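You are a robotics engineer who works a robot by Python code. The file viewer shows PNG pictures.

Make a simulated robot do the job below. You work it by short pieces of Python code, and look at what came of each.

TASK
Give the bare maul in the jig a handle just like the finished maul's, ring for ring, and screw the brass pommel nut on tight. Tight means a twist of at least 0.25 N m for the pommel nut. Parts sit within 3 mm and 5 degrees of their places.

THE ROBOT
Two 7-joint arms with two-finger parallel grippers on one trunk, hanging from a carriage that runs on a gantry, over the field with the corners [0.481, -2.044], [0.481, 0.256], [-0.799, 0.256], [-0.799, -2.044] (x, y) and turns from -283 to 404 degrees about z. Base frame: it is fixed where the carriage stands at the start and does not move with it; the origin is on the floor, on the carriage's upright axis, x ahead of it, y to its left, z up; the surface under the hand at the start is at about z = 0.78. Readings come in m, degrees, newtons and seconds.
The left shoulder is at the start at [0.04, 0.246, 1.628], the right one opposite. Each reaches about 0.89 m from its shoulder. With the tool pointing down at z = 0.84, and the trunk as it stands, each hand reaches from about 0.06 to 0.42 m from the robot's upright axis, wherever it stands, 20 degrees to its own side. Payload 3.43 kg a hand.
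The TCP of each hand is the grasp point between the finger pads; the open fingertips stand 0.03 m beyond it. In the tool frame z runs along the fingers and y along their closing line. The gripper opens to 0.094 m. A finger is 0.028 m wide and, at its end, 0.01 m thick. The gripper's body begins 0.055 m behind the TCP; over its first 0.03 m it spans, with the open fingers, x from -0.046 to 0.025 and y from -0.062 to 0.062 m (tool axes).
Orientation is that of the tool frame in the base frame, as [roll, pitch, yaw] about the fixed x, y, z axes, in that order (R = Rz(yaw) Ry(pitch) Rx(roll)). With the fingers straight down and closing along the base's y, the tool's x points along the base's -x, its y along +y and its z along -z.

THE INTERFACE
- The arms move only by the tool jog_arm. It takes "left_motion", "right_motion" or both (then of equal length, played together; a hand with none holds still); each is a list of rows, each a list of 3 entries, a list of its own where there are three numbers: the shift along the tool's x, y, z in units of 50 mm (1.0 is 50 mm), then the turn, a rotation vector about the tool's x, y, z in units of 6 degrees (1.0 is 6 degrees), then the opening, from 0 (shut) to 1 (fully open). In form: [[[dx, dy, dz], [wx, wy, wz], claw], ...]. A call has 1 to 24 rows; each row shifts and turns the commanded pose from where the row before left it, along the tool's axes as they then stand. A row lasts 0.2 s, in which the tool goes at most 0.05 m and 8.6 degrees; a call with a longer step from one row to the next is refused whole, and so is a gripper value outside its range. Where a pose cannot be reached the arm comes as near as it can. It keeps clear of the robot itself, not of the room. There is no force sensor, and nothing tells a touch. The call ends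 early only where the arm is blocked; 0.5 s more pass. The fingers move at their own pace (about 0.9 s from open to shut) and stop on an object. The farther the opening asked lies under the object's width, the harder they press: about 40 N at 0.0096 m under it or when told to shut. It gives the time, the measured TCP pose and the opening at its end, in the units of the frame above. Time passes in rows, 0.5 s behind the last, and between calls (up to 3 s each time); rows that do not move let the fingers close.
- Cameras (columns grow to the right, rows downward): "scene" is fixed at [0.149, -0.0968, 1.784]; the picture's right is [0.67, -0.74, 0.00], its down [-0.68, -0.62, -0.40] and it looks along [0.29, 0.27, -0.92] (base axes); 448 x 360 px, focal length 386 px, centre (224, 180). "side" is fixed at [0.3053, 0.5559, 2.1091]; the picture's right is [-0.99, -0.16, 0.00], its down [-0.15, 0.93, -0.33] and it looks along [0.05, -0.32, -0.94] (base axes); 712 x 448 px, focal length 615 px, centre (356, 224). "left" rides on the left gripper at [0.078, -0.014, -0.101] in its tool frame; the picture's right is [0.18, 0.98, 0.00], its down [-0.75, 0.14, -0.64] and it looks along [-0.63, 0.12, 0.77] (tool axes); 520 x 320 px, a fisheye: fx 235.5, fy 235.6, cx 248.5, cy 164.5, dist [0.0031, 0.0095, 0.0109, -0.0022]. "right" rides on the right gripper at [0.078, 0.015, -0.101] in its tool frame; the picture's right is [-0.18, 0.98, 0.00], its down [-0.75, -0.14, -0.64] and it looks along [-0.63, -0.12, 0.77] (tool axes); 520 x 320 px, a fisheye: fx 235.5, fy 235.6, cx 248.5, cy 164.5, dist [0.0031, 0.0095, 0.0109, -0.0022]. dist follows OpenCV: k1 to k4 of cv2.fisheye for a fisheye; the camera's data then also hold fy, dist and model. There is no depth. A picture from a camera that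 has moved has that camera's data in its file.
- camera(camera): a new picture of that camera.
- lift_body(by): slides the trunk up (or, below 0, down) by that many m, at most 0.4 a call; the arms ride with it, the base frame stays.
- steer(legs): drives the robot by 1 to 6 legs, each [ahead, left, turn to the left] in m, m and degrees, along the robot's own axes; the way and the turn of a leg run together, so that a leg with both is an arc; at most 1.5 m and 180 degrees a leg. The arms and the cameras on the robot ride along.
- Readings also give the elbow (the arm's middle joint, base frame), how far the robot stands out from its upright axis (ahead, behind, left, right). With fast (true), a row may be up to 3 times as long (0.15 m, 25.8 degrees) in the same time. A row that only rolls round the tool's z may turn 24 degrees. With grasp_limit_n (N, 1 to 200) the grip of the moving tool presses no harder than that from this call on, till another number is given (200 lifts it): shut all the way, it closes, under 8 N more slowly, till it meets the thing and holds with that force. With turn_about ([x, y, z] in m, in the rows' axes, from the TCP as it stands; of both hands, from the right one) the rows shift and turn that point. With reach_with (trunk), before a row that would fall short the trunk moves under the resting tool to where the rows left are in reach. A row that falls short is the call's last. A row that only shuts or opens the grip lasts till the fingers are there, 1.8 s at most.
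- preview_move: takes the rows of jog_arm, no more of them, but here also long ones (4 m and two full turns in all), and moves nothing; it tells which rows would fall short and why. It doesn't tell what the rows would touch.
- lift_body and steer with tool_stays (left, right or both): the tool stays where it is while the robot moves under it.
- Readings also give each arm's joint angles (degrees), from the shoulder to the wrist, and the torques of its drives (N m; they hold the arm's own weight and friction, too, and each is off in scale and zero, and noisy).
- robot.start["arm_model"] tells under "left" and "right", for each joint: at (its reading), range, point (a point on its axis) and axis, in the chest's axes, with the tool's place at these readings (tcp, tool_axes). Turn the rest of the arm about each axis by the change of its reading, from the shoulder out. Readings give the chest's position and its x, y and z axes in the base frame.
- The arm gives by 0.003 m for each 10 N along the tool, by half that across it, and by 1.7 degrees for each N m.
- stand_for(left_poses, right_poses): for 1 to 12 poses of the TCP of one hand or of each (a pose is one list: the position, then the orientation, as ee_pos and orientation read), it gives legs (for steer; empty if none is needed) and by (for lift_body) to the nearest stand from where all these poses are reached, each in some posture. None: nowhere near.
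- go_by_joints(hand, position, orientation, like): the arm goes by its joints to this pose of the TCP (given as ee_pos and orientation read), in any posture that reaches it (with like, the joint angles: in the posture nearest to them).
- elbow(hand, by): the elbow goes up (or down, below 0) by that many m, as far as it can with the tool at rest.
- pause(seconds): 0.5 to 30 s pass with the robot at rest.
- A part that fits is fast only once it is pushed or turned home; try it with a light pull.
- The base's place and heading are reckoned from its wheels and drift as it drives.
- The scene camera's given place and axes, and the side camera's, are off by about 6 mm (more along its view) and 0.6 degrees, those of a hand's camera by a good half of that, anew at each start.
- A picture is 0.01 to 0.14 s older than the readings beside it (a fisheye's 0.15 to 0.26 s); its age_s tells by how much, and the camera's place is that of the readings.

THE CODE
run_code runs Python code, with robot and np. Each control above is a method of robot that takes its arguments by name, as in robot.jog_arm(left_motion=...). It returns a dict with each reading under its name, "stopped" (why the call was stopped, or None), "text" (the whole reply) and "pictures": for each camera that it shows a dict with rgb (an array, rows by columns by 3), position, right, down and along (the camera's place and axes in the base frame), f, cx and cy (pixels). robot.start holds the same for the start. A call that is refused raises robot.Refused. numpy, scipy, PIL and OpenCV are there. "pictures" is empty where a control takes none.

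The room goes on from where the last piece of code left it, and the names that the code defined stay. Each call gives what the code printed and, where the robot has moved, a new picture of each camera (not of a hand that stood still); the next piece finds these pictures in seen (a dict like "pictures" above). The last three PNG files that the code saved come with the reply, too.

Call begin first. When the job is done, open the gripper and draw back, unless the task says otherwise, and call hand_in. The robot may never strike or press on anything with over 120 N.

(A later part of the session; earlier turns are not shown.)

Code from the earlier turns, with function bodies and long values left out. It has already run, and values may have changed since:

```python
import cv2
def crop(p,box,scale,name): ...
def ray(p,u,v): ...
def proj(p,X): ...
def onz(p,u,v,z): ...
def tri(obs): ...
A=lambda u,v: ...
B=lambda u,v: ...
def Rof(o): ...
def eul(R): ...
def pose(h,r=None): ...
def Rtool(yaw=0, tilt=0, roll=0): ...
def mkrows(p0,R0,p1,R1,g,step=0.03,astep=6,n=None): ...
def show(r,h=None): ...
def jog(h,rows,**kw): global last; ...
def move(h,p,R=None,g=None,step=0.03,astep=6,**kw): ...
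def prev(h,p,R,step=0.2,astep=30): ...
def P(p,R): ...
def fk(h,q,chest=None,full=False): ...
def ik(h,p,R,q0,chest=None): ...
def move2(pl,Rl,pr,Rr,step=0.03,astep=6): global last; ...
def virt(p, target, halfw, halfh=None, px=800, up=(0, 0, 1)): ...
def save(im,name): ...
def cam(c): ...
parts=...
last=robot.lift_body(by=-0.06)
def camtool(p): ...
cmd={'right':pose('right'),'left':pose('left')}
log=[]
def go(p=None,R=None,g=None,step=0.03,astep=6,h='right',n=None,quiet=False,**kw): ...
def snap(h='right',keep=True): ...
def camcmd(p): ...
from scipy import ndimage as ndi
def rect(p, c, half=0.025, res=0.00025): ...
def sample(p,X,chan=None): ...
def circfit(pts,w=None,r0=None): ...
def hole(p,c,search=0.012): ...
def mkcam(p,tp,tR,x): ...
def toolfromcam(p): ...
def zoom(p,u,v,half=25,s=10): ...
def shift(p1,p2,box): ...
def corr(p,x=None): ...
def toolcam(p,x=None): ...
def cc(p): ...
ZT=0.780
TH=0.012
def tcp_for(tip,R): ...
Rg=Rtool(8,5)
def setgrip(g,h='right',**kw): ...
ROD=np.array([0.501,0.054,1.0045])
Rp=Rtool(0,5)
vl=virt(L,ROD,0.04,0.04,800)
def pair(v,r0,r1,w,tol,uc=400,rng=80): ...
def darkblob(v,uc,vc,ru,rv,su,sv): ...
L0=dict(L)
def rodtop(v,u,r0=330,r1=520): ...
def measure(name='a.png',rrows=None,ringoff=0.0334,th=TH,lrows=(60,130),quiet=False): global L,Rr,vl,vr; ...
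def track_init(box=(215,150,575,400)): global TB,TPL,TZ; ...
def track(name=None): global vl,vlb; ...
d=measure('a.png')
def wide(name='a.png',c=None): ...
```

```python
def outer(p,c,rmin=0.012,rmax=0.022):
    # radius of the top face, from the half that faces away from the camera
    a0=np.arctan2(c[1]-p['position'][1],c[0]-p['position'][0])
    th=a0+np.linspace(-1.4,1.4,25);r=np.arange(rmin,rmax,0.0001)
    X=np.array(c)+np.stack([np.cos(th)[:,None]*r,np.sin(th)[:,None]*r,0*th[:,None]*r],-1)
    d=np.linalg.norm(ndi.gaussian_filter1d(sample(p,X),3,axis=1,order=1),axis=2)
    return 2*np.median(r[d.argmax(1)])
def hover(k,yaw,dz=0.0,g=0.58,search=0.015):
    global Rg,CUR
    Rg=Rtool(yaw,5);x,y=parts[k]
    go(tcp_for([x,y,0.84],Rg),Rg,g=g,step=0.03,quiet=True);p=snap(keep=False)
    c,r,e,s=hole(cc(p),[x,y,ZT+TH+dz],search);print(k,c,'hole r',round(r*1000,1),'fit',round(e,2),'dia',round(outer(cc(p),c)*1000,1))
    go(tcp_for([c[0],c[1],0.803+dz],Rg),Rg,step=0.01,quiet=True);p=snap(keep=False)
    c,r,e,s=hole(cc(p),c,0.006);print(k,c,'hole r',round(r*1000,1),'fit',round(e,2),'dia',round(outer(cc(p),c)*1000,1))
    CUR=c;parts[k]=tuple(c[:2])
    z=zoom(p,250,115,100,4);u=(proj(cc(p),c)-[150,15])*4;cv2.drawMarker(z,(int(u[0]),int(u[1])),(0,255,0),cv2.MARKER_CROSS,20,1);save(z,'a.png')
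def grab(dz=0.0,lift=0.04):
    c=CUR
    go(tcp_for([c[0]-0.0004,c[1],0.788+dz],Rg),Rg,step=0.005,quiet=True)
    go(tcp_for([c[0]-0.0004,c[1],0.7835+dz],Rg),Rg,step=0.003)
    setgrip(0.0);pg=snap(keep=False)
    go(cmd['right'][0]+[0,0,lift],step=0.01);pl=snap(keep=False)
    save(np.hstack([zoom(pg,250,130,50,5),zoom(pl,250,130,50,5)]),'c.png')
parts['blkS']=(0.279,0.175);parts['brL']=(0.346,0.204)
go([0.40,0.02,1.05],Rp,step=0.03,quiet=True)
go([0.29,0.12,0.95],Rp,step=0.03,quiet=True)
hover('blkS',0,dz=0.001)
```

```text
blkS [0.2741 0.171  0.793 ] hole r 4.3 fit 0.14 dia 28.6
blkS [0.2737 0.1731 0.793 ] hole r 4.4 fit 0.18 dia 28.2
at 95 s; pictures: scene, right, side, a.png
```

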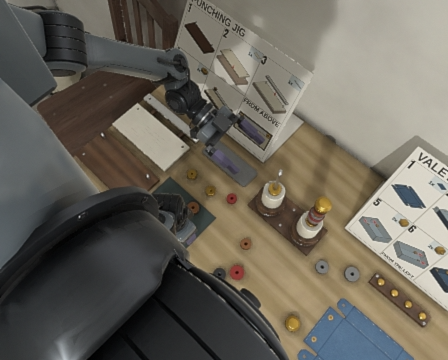

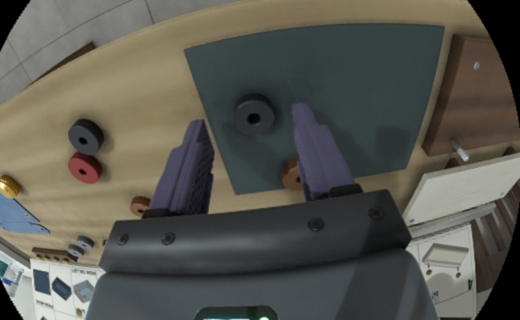

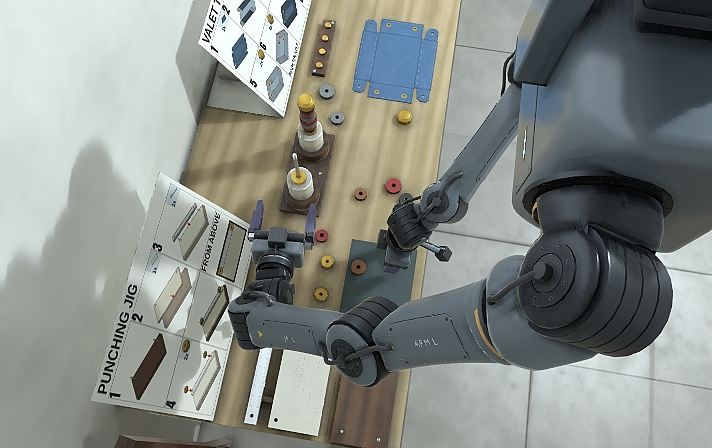

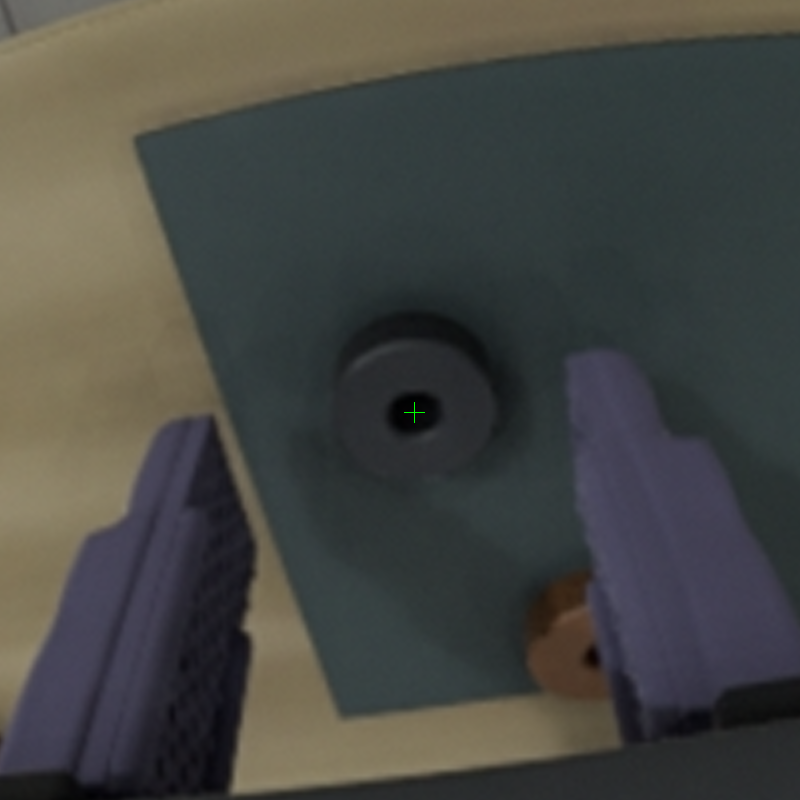

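```python
grab(dz=0.0005)
PIN=np.array([0.4972,0.0553])
def torod(via=((0.33,0.05,1.0),(0.41,0.04,1.055))):
    for v in via: go(v,Rp,step=0.03,quiet=True)
    go([*PIN,1.058],Rp,step=0.02,quiet=True)
    go([*PIN,1.049],Rp,step=0.003)
torod(((0.29,0.12,0.95),(0.40,0.04,1.055)))
d=measure('a.png')
```

```text
cmd [0.2707 0.1731 0.8139] err mm [ 2.7  0.2 -0.2] deg [-0.1 -0.3 -0.2] gap 0.0541 q [-6.1, -2.9, -53.9, 57.1, 17.8, -51.4, 39.5]
gap 0.0278
cmd [0.2707 0.1731 0.8539] err mm [ 2.3  0.9 -1.5] deg [-0.1 -0.3 -0.2] gap 0.0278 q [-8.4, 0.9, -56.3, 69.4, 21.8, -59.2, 36.9]
cmd [0.4972 0.0553 1.049 ] err mm [1.5 1.1 1.2] deg [ 0.1 -0.3 -0.3] gap 0.0278 q [2.2, 1.9, -26.8, 95.2, 12.9, -91.6, 14.2]
hole-rod mm [0.72 1.66] height 15.5 | L rod 387.5 w 73 hole 379 271 | R rod 402.5 w 69 hole [385. 248.] 4.8
at 105 s; pictures: scene, right, side, c.png, a.png
```

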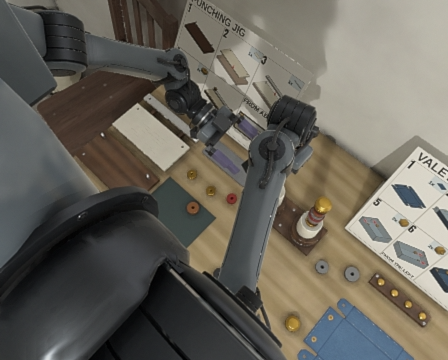

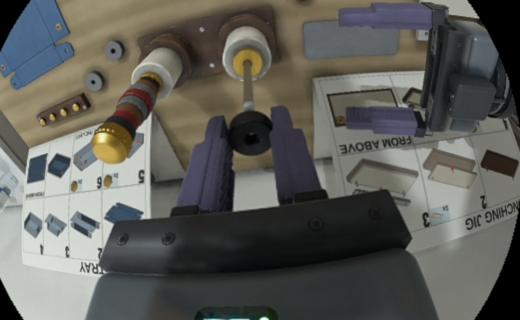

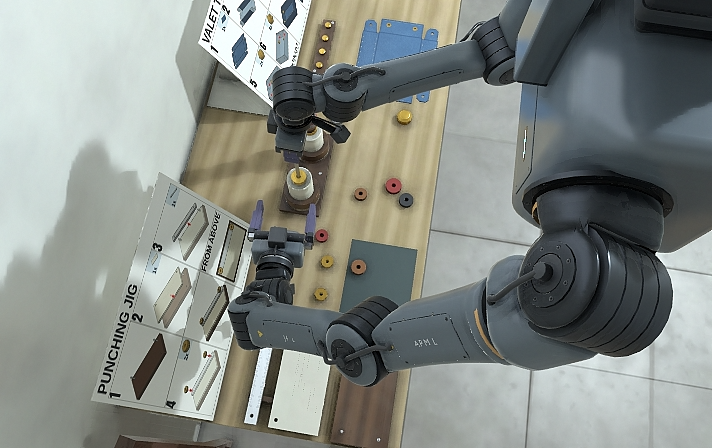

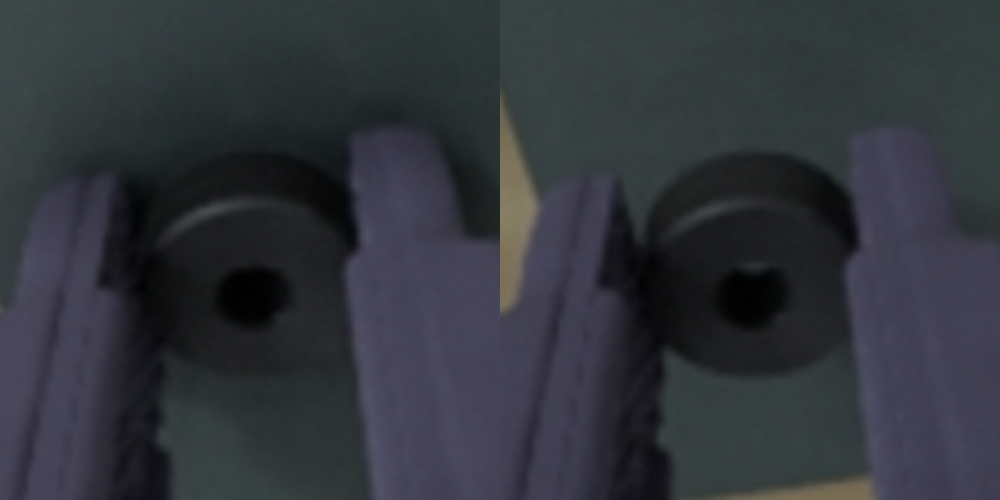

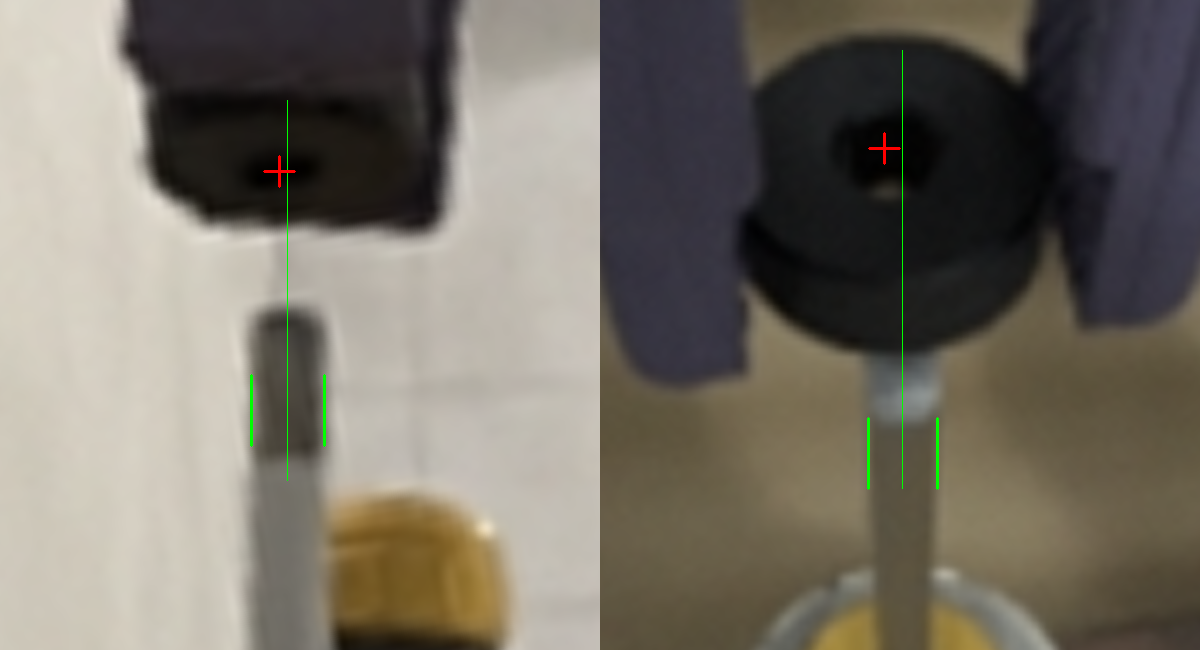

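```python
def servo(d,zs=(1.045,1.042,1.0395,1.0385,1.038,1.0375),**kw):
    for i,z in enumerate(zs):
        if np.linalg.norm(d)>0.004: print('large offset');return d,False
        p=cmd['right'][0];go([p[0]-0.7*d[0],p[1]-0.7*d[1],z],step=0.004,quiet=True)
        d=measure('a.png',**kw)
        if i>=2 and np.linalg.norm(d)<0.0007: return d,True
    return d,np.linalg.norm(d)<0.001
def feed(n=4):
    track_init()
    for i in range(n):
        go(cmd['right'][0]+[0,0,-0.003],step=0.003,quiet=True)
        if track('b.png')>2.4: return False
    return True
d,ok=servo(d)
if ok: ok=feed()
print(ok,cmd['right'][0])
```

```text
hole-rod mm [0.24 0.42] height 9.4 | L rod 387.5 w 73 hole 385 328 | R rod 404.5 w 67 hole [401. 273.] 5.0
hole-rod mm [-0.04 -0.31] height 5.8 | L rod 388.0 w 72 hole 389 361 | R rod 400.0 w 64 hole [403. 293.] 4.9
hole-rod mm [-0.03  0.01] height 4.7 | L rod 387.5 w 73 hole 388 371 | R rod 401.0 w 64 hole [401. 307.] 5.0
sunk 2.2 of 3.0 mm, dx 0.0, score 0.99 tq [9.87, -3.16, 0.0, 9.18, 0.07, 0.15, 0.07]
sunk 6.6 of 6.0 mm, dx 0.8, score 0.97 tq [10.2, -3.21, 0.98, 9.0, 0.08, 0.19, -0.05]
sunk 7.8 of 9.0 mm, dx 0.7, score 0.97 tq [9.41, -3.46, 0.19, 8.99, 0.06, 0.1, 0.05]
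sunk 12.0 of 12.0 mm, dx 0.5, score 0.96 tq [9.89, -2.72, 0.47, 9.27, 0.25, 0.04, -0.01]
True [0.4966 0.0541 1.0275]
at 109 s; pictures: scene, right, side, a.png, b.png
```

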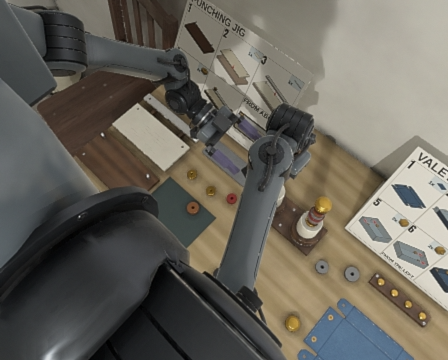

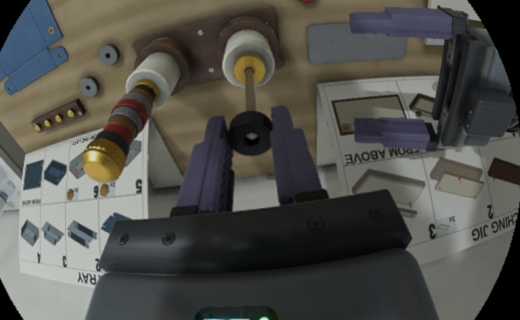

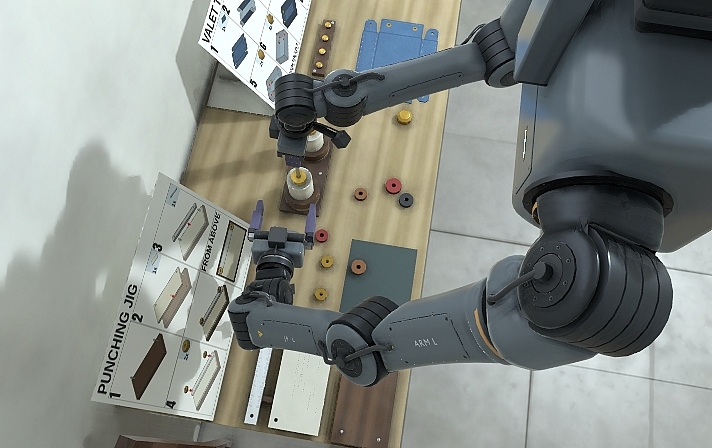

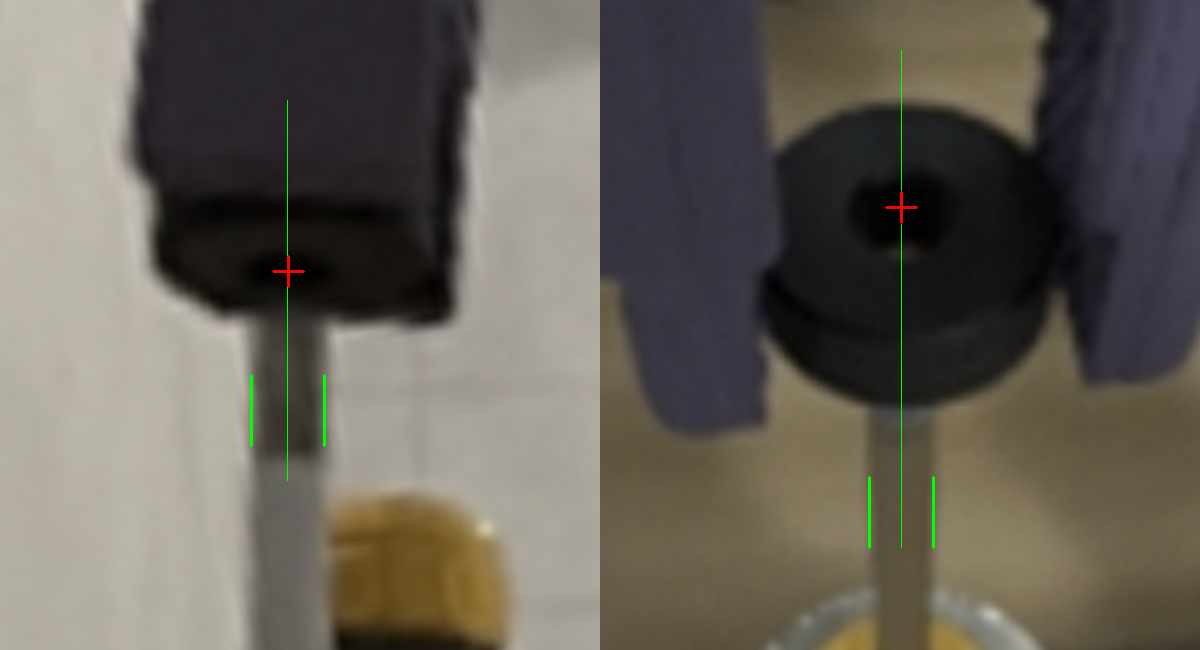

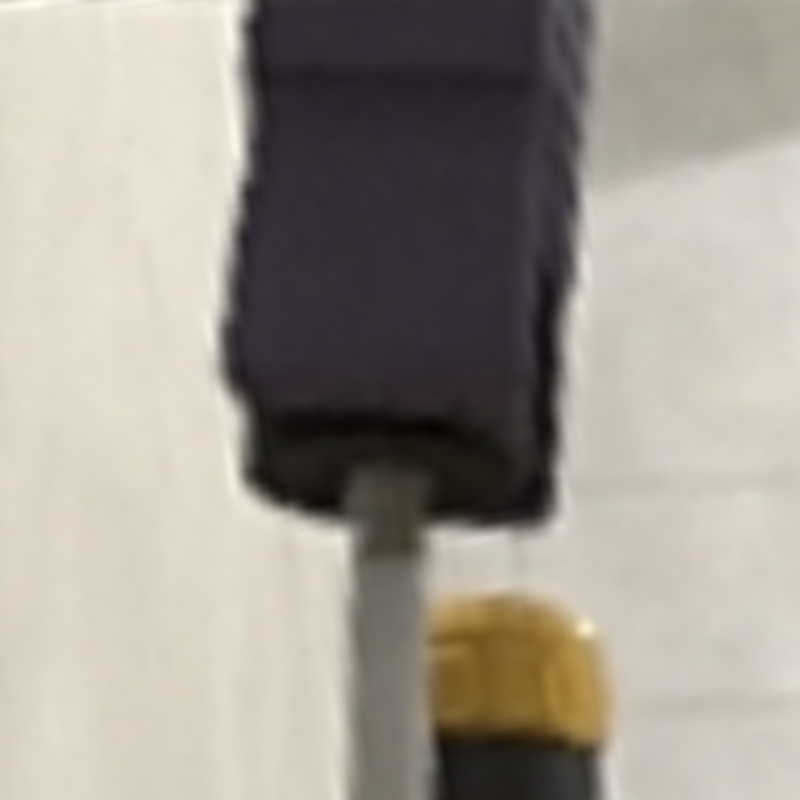

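```python
ZH=0.882
def lower(n,g=0.55,name='b.png'):
    # n rings are already on the rod
    zend=max(0.955,ZH+n*TH+0.0334+0.002)
    z=cmd['right'][0][2]
    while z>zend+1e-6:
        z=max(zend,z-0.02);go([*cmd['right'][0][:2],z],step=0.005,quiet=True)
        print(round(z,4),log[-1][2].round(1),last['right_joint torques'])
        if log[-1][2][2]>4.5: raise RuntimeError('lagging')
    setgrip(g)
    go([*cmd['right'][0][:2],1.06],step=0.02,quiet=True)
    wide(name)
lower(1)
go([0.40,0.03,1.05],Rp,step=0.03,quiet=True)
go([0.32,0.12,0.95],Rp,step=0.03,quiet=True)
parts['brL']=(0.341,0.203)
hover('brL',0,dz=0.0005)
```

```text
1.0075 [ 0.5 -1.3 -0.1] [10.57, -3.02, 0.09, 9.14, 0.0, 0.02, 0.06]
0.9875 [ 0.2 -1.3  0.6] [10.08, -2.78, 0.0, 9.49, 0.13, 0.16, 0.01]
0.9675 [ 2.4 -0.5  0.7] [10.88, -3.53, 0.09, 8.79, 0.14, 0.17, 0.0]
0.955 [ 1.4 -1.1 -1.3] [10.54, -3.93, 0.06, 9.66, 0.2, 0.07, 0.01]
gap 0.0519
brL [0.3443 0.2026 0.7925] hole r 4.4 fit 0.14 dia 33.0
brL [0.345  0.1999 0.7925] hole r 4.5 fit 0.11 dia 32.8
at 122 s; pictures: scene, right, side, b.png, a.png
```

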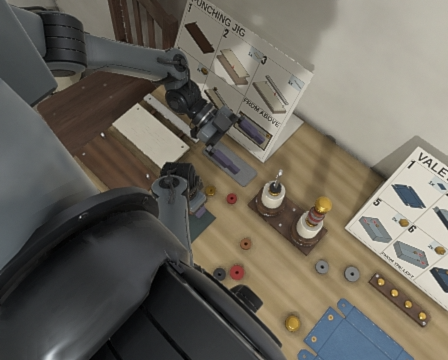

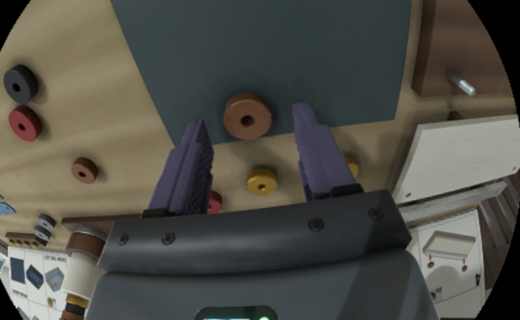

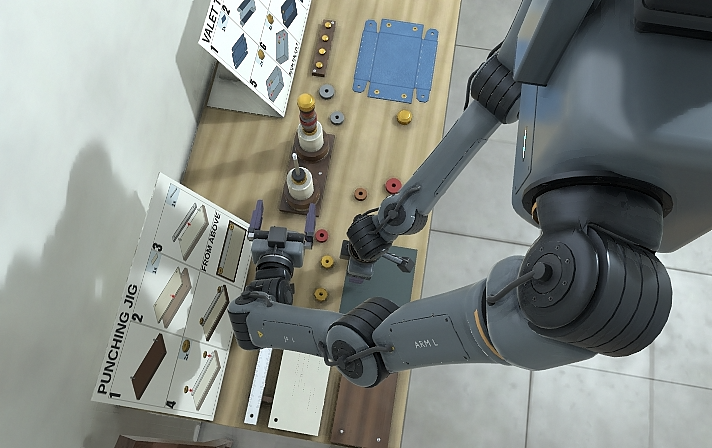

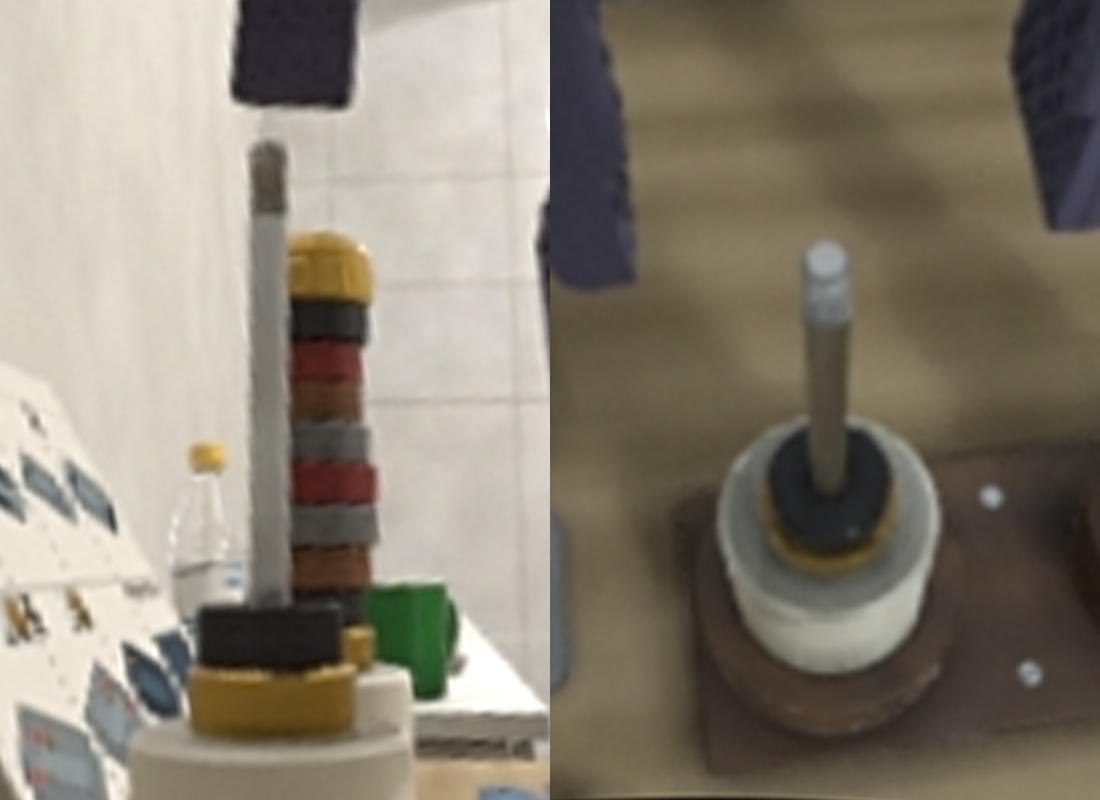

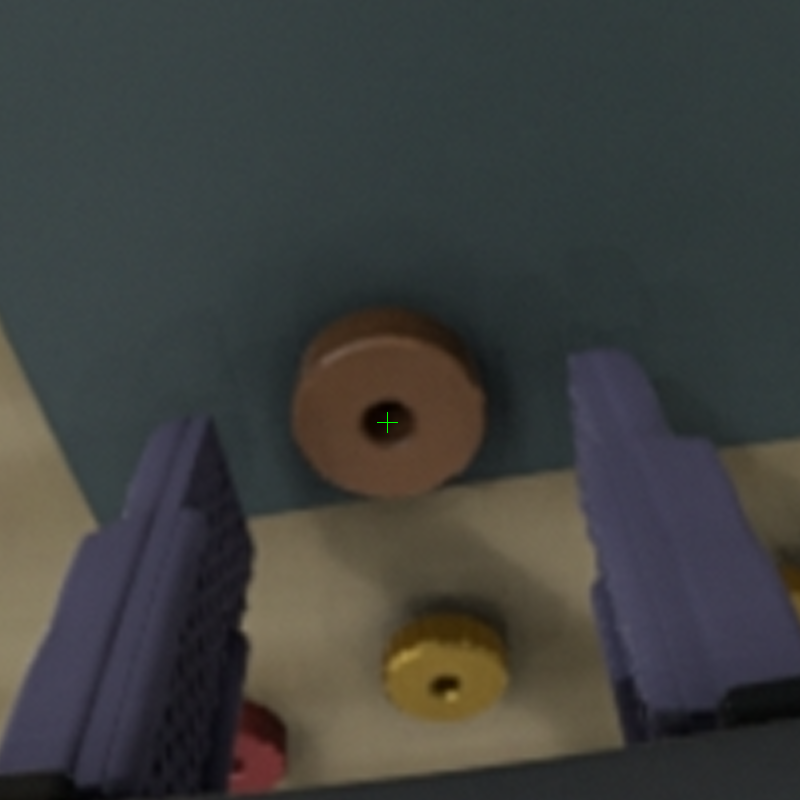

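```python
grab(dz=0.0005)
PIN=np.array([0.497,0.0545])
torod(((0.32,0.12,0.95),(0.40,0.04,1.055)))
d=measure('a.png')
d,ok=servo(d)
if ok: ok=feed()
print(ok,cmd['right'][0])
```

```text
cmd [0.342  0.1999 0.8139] err mm [1.9 0.1 0.2] deg [-0.2 -0.2 -0.3] gap 0.055 q [6.1, -8.9, -54.6, 43.2, 7.1, -50.9, 49.8]
gap 0.032
cmd [0.342  0.1999 0.8539] err mm [-0.1 -0.2  0.9] deg [-0.3 -0.2 -0.3] gap 0.032 q [2.3, -3.6, -55.7, 59.4, 9.2, -60.6, 48.0]
cmd [0.497  0.0545 1.049 ] err mm [-0.1 -0.5 -0.4] deg [-0.1 -0.2 -0.4] gap 0.032 q [1.6, 1.7, -23.7, 95.5, -0.1, -91.6, 24.2]
hole-rod mm [-2.49 -0.71] height 12.7 | L rod 388.5 w 73 hole 414 297 | R rod 393.0 w 66 hole [402. 262.] 4.9
hole-rod mm [0.04 0.38] height 10.9 | L rod 388.5 w 73 hole 388 314 | R rod 399.5 w 63 hole [395. 269.] 4.4
hole-rod mm [-0.81  1.16] height 9.0 | L rod 388.0 w 72 hole 395 331 | R rod 405.0 w 64 hole [396. 292.] 5.0
hole-rod mm [ 0.59 -1.46] height 2.8 | L rod 388.0 w 72 hole 384 389 | R rod 393.0 w 64 hole [404. 302.] 5.0
hole-rod mm [ 0.68 -0.45] height 2.8 | L rod 388.0 w 72 hole 382 389 | R rod 392.5 w 63 hole [393. 312.] 4.9
hole-rod mm [0.86 0.57] height 2.8 | L rod 388.0 w 72 hole 379 389 | R rod 399.5 w 63 hole [392. 316.] 4.5
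hole-rod mm [1.14 0.73] height 2.8 | L rod 388.0 w 72 hole 376 389 | R rod 404.5 w 63 hole [397. 327.] 5.0
False [0.4978 0.0549 1.0375]
at 135 s; pictures: scene, right, side, c.png, a.png
```

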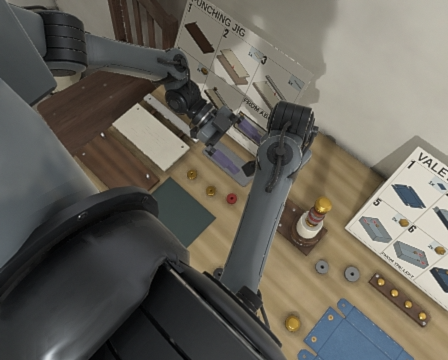

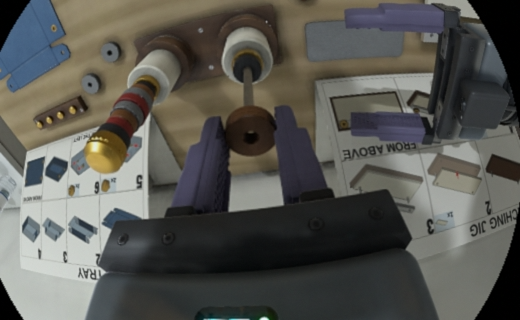

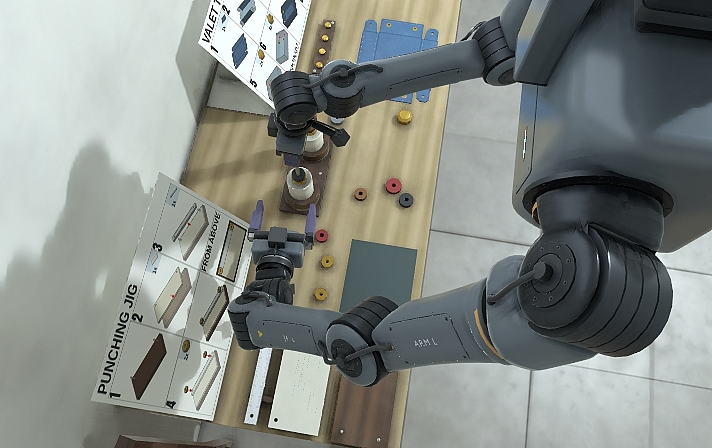

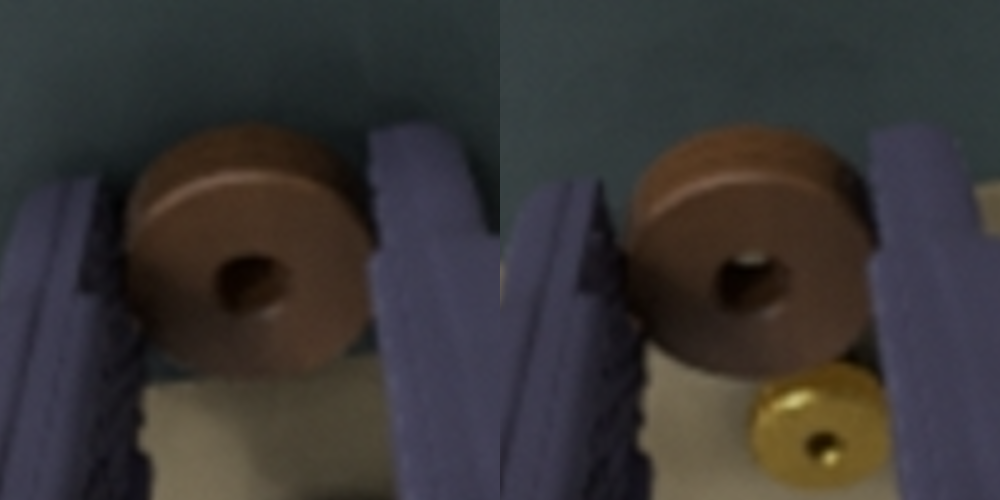

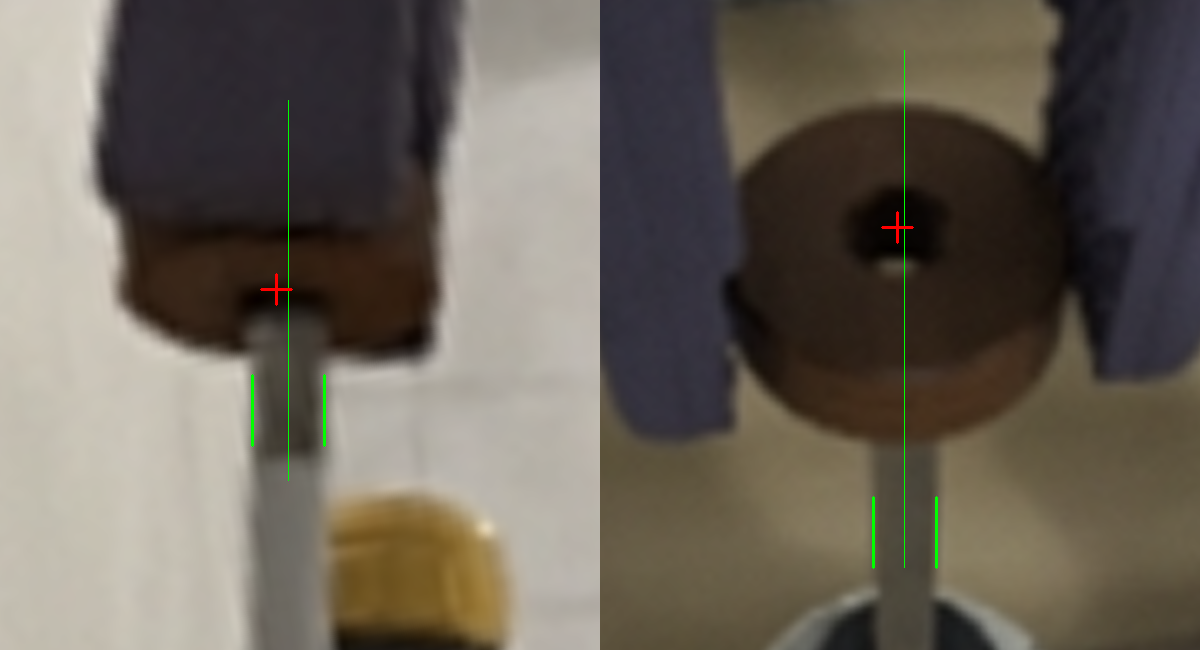

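```python
go(cmd['right'][0]+[-0.0005,-0.0003,0],quiet=True)
ok=feed(3);print(ok)
```

```text
sunk 0.5 of 3.0 mm, dx -2.6, score 0.99 tq [9.02, -1.83, 0.27, 7.48, 0.14, -0.1, -0.01]
False
at 136 s; pictures: scene, side, b.png
```

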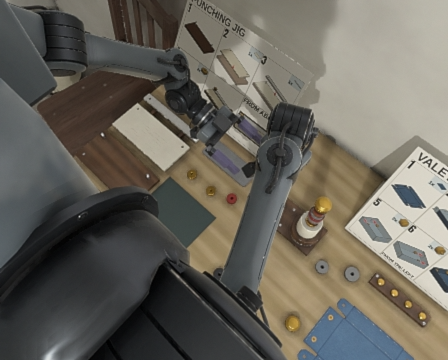

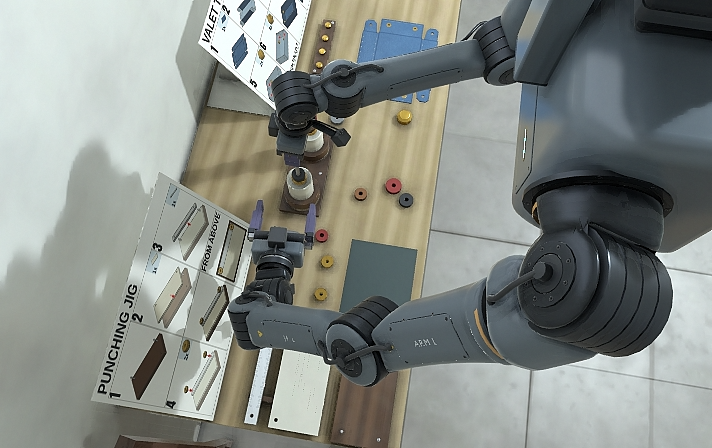

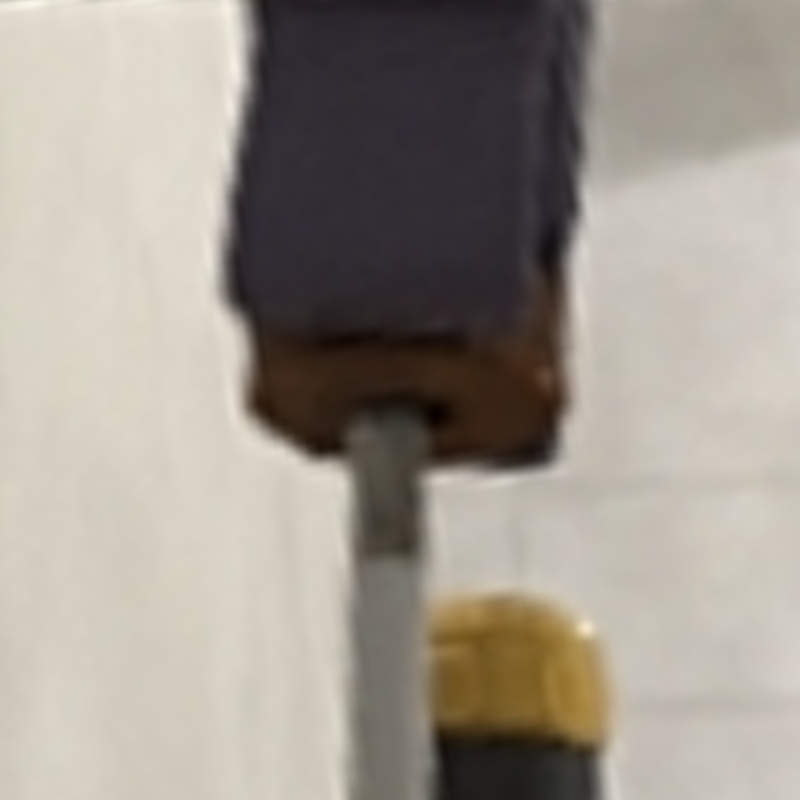

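```python
go(cmd['right'][0]+[0.0,0,0.001],quiet=True);track()
for i in range(3):
    go(cmd['right'][0]+[0.0007,0,0],quiet=True)
    lag=track('b.png')
    if lag<0.6: break
d=measure('a.png')
```

```text
sunk 2.6 of 2.0 mm, dx -2.1, score 0.98 tq [10.39, -2.93, 0.15, 8.52, 0.2, -0.16, 0.04]
sunk 1.7 of 2.0 mm, dx -2.5, score 0.98 tq [10.1, -3.19, 0.33, 8.79, 0.08, -0.01, 0.06]
hole-rod mm [ 7.2  -1.12] height 5.2 | L rod 395.5 w 77 hole 325 367 | R rod 397.5 w 61 hole [397. 336.] 4.9
at 137 s; pictures: scene, side, b.png, a.png
```

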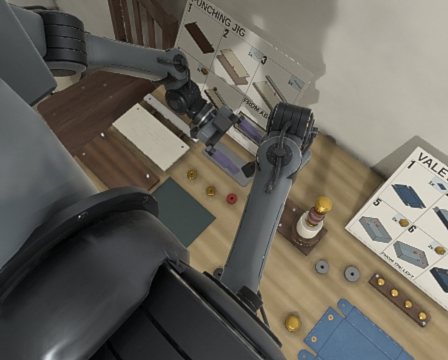

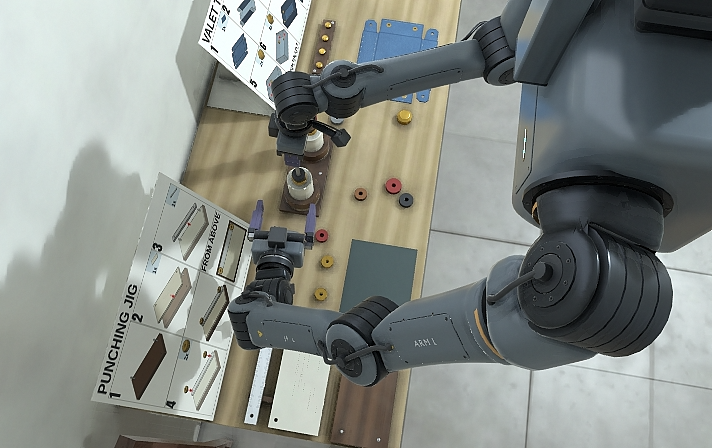

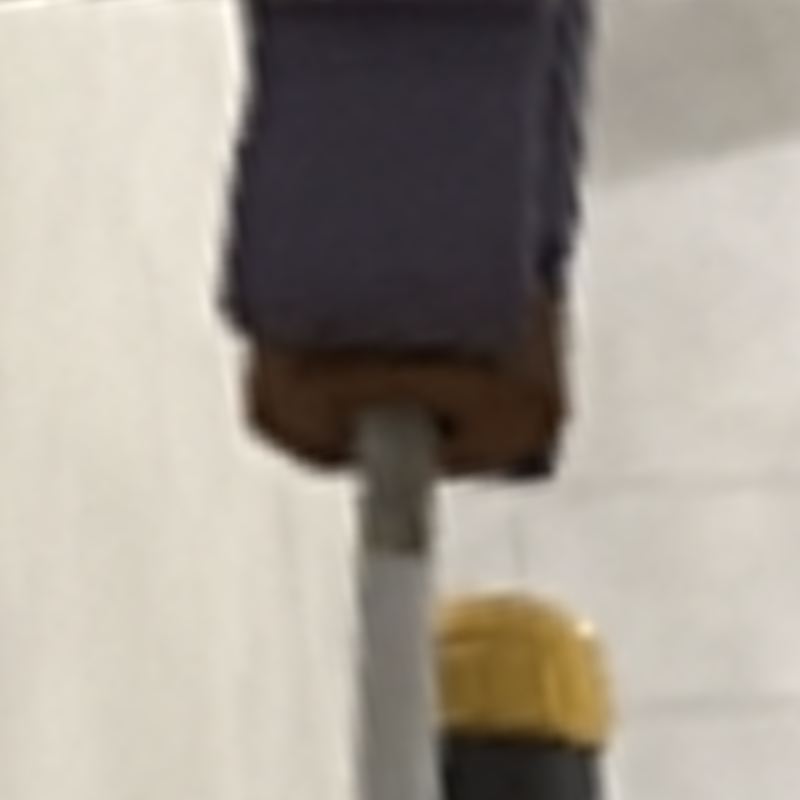

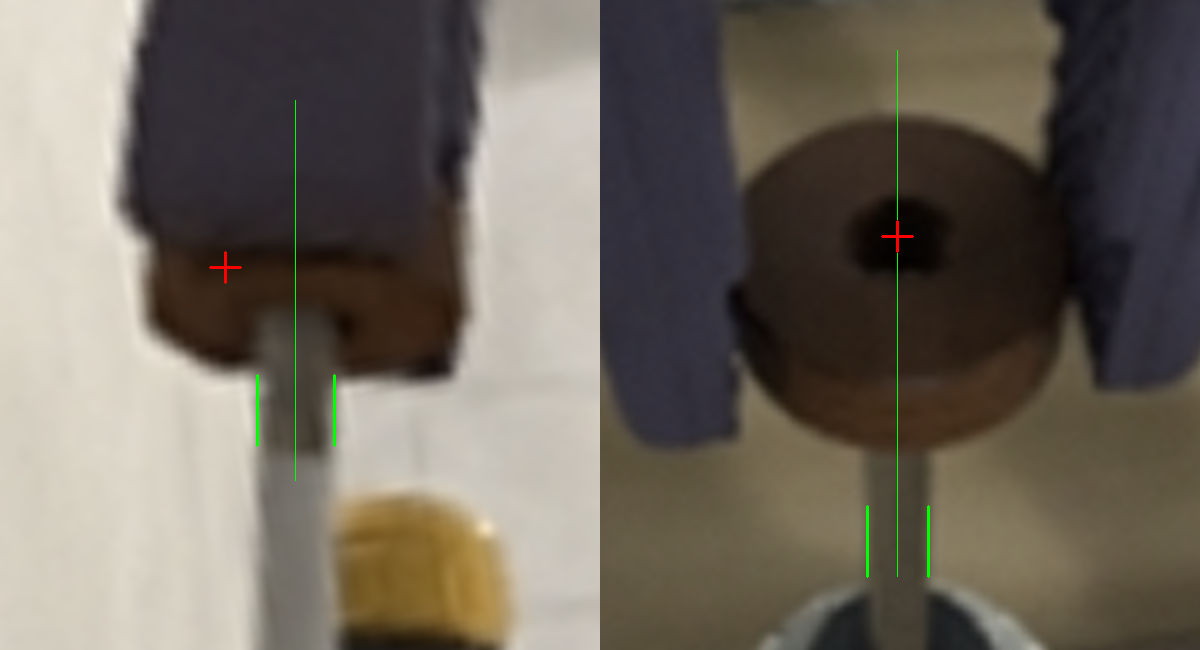

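```python
go(cmd['right'][0]+[0.0007,0,0],quiet=True);track()
ok=feed(3);print(ok,cmd['right'][0])
print(pair(vl,600,700,74,8,385,50))
```

```text
sunk 2.2 of 2.0 mm, dx -2.0, score 0.99 tq [10.67, -2.73, 0.7, 9.06, -0.02, 0.07, 0.07]
sunk 3.4 of 3.0 mm, dx 1.8, score 0.98 tq [10.15, -3.12, 0.69, 9.48, 0.13, 0.18, 0.0]
sunk 4.4 of 6.0 mm, dx 1.8, score 0.98 tq [10.43, -2.45, 0.18, 9.12, 0.17, 0.03, -0.04]
sunk 10.1 of 9.0 mm, dx 1.2, score 0.98 tq [10.37, -2.95, 0.1, 8.66, 0.14, 0.18, 0.07]
True [0.4987 0.0546 1.0265]
(np.int64(352), np.int64(434))
at 139 s; pictures: scene, right, side, b.png
```

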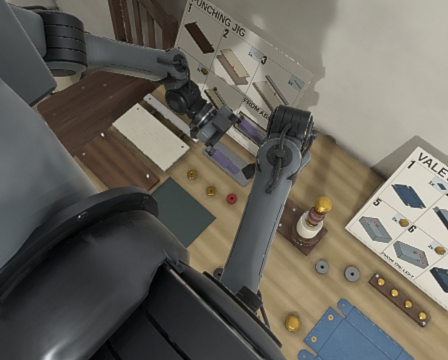

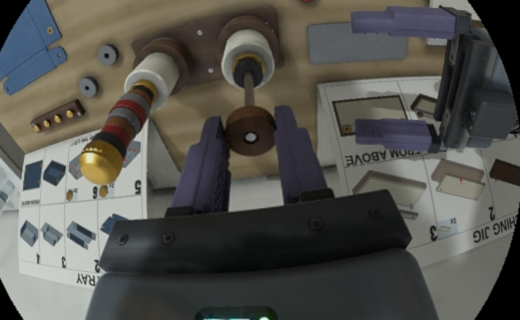

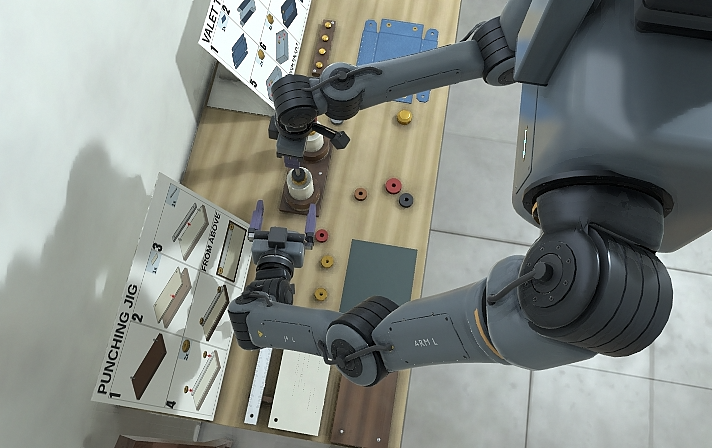

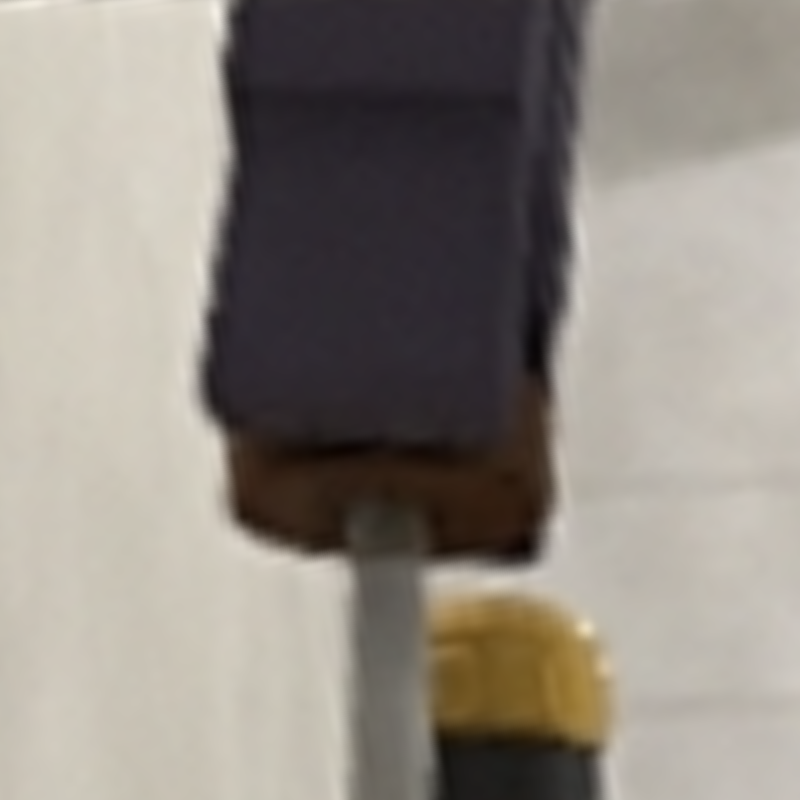

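```python
lower(2)
go([0.40,0.0,1.055],Rp,step=0.03,quiet=True)
go([0.39,-0.19,0.97],Rp,step=0.03,quiet=True)
go([0.44,-0.20,0.89],Rp,g=1.0,step=0.03);p=snap()
save(rect(cc(p),[0.47,-0.2,ZT+TH],0.13,0.000325),'a.png')
for k,xy in (('greyL',(0.495,-0.225)),('greyS',(0.457,-0.157))):
    c,r,e,s=hole(cc(p),[*xy,ZT+TH],0.015);print(k,c,round(r*1000,1),round(e,2),round(outer(cc(p),c)*1000,1));parts[k]=tuple(c[:2])
```

```text
1.0065 [ 1.2 -0.3 -0.1] [10.9, -2.45, 0.4, 8.9, 0.14, 0.18, 0.02]
0.9865 [ 1.4  0.1 -0.3] [10.77, -3.08, -0.31, 8.45, 0.09, 0.08, 0.05]
0.9665 [ 1.5 -0.2  1.1] [11.24, -3.32, 0.68, 8.93, 0.06, 0.32, -0.1]
0.955 [0.2 0.  1.2] [10.18, -2.84, 0.84, 9.05, 0.18, 0.37, -0.03]
gap 0.0511
cmd [ 0.44 -0.2   0.89] err mm [ 1.3  2.7 -1. ] deg [ 0.2 -0.1 -0.1] gap 0.0934 q [-5.8, 2.8, 15.6, 75.5, -13.8, -65.2, -2.1]
greyL [ 0.494  -0.2276  0.792 ] 4.2 0.18 35.8
greyS [ 0.4559 -0.1599  0.792 ] 4.5 0.21 32.0
at 152 s; pictures: scene, right, side, b.png, a.png
```

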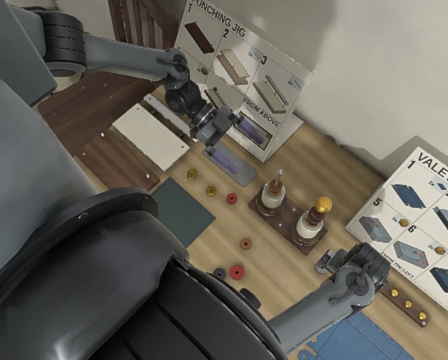

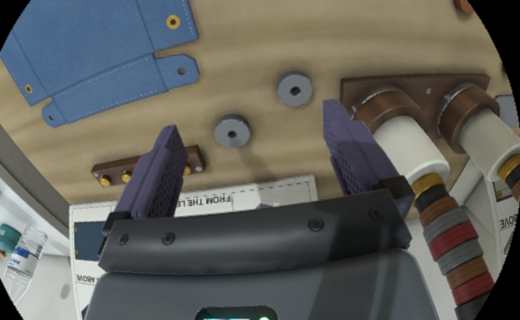

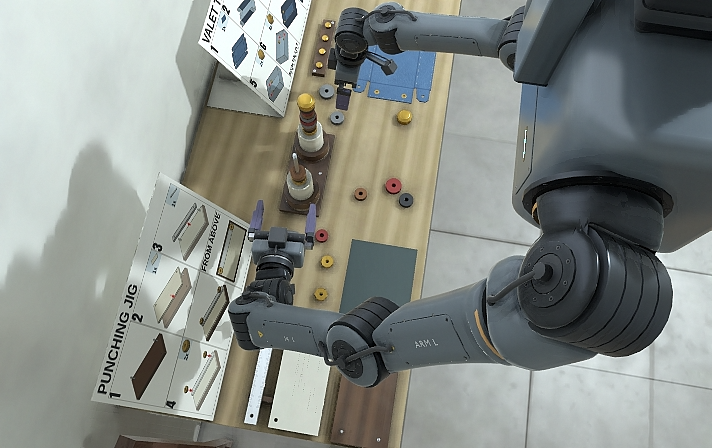

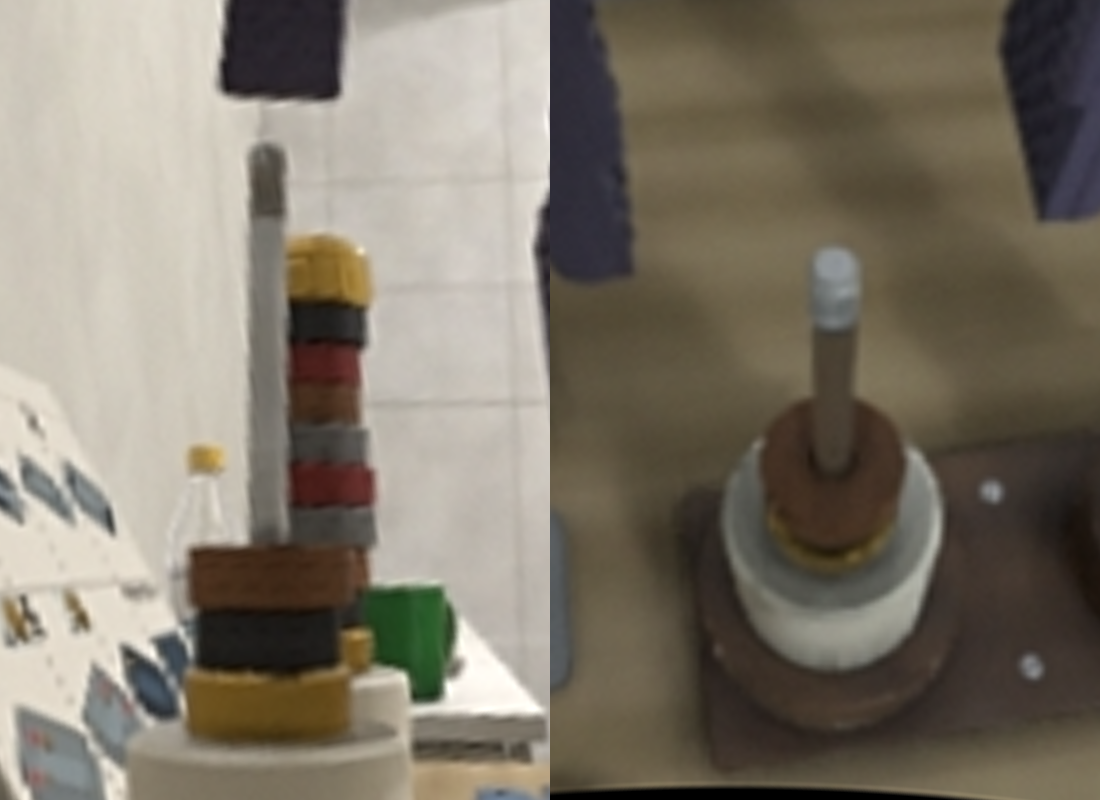

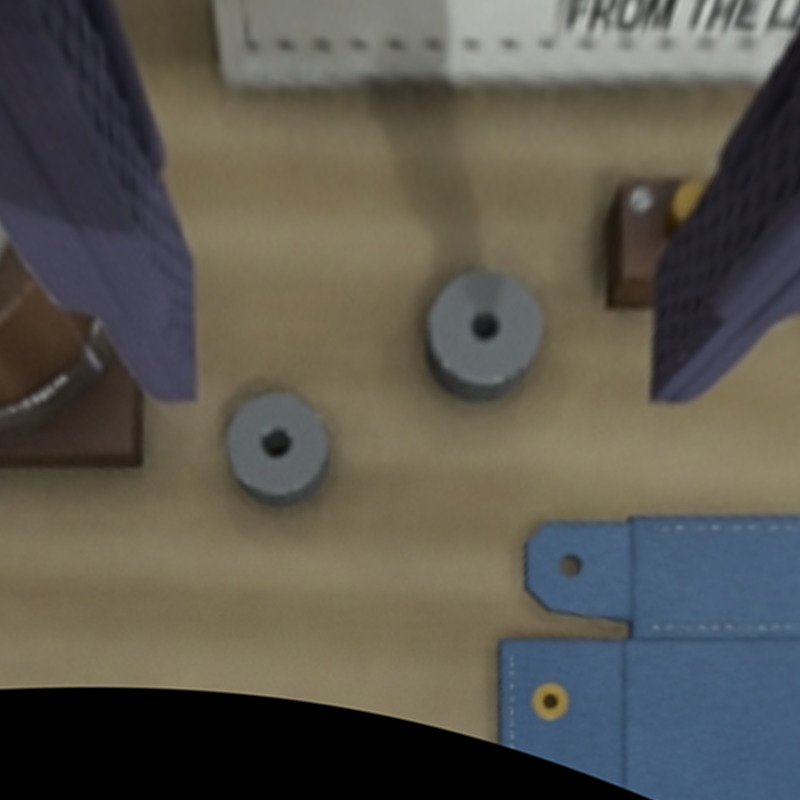

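```python
hover('greyL',-25,g=0.58)
```

```text
greyL [ 0.4956 -0.2273  0.792 ] hole r 4.5 fit 0.15 dia 36.6
greyL [ 0.4955 -0.2267  0.792 ] hole r 4.6 fit 0.08 dia 36.4
at 154 s; pictures: scene, right, side, a.png
```

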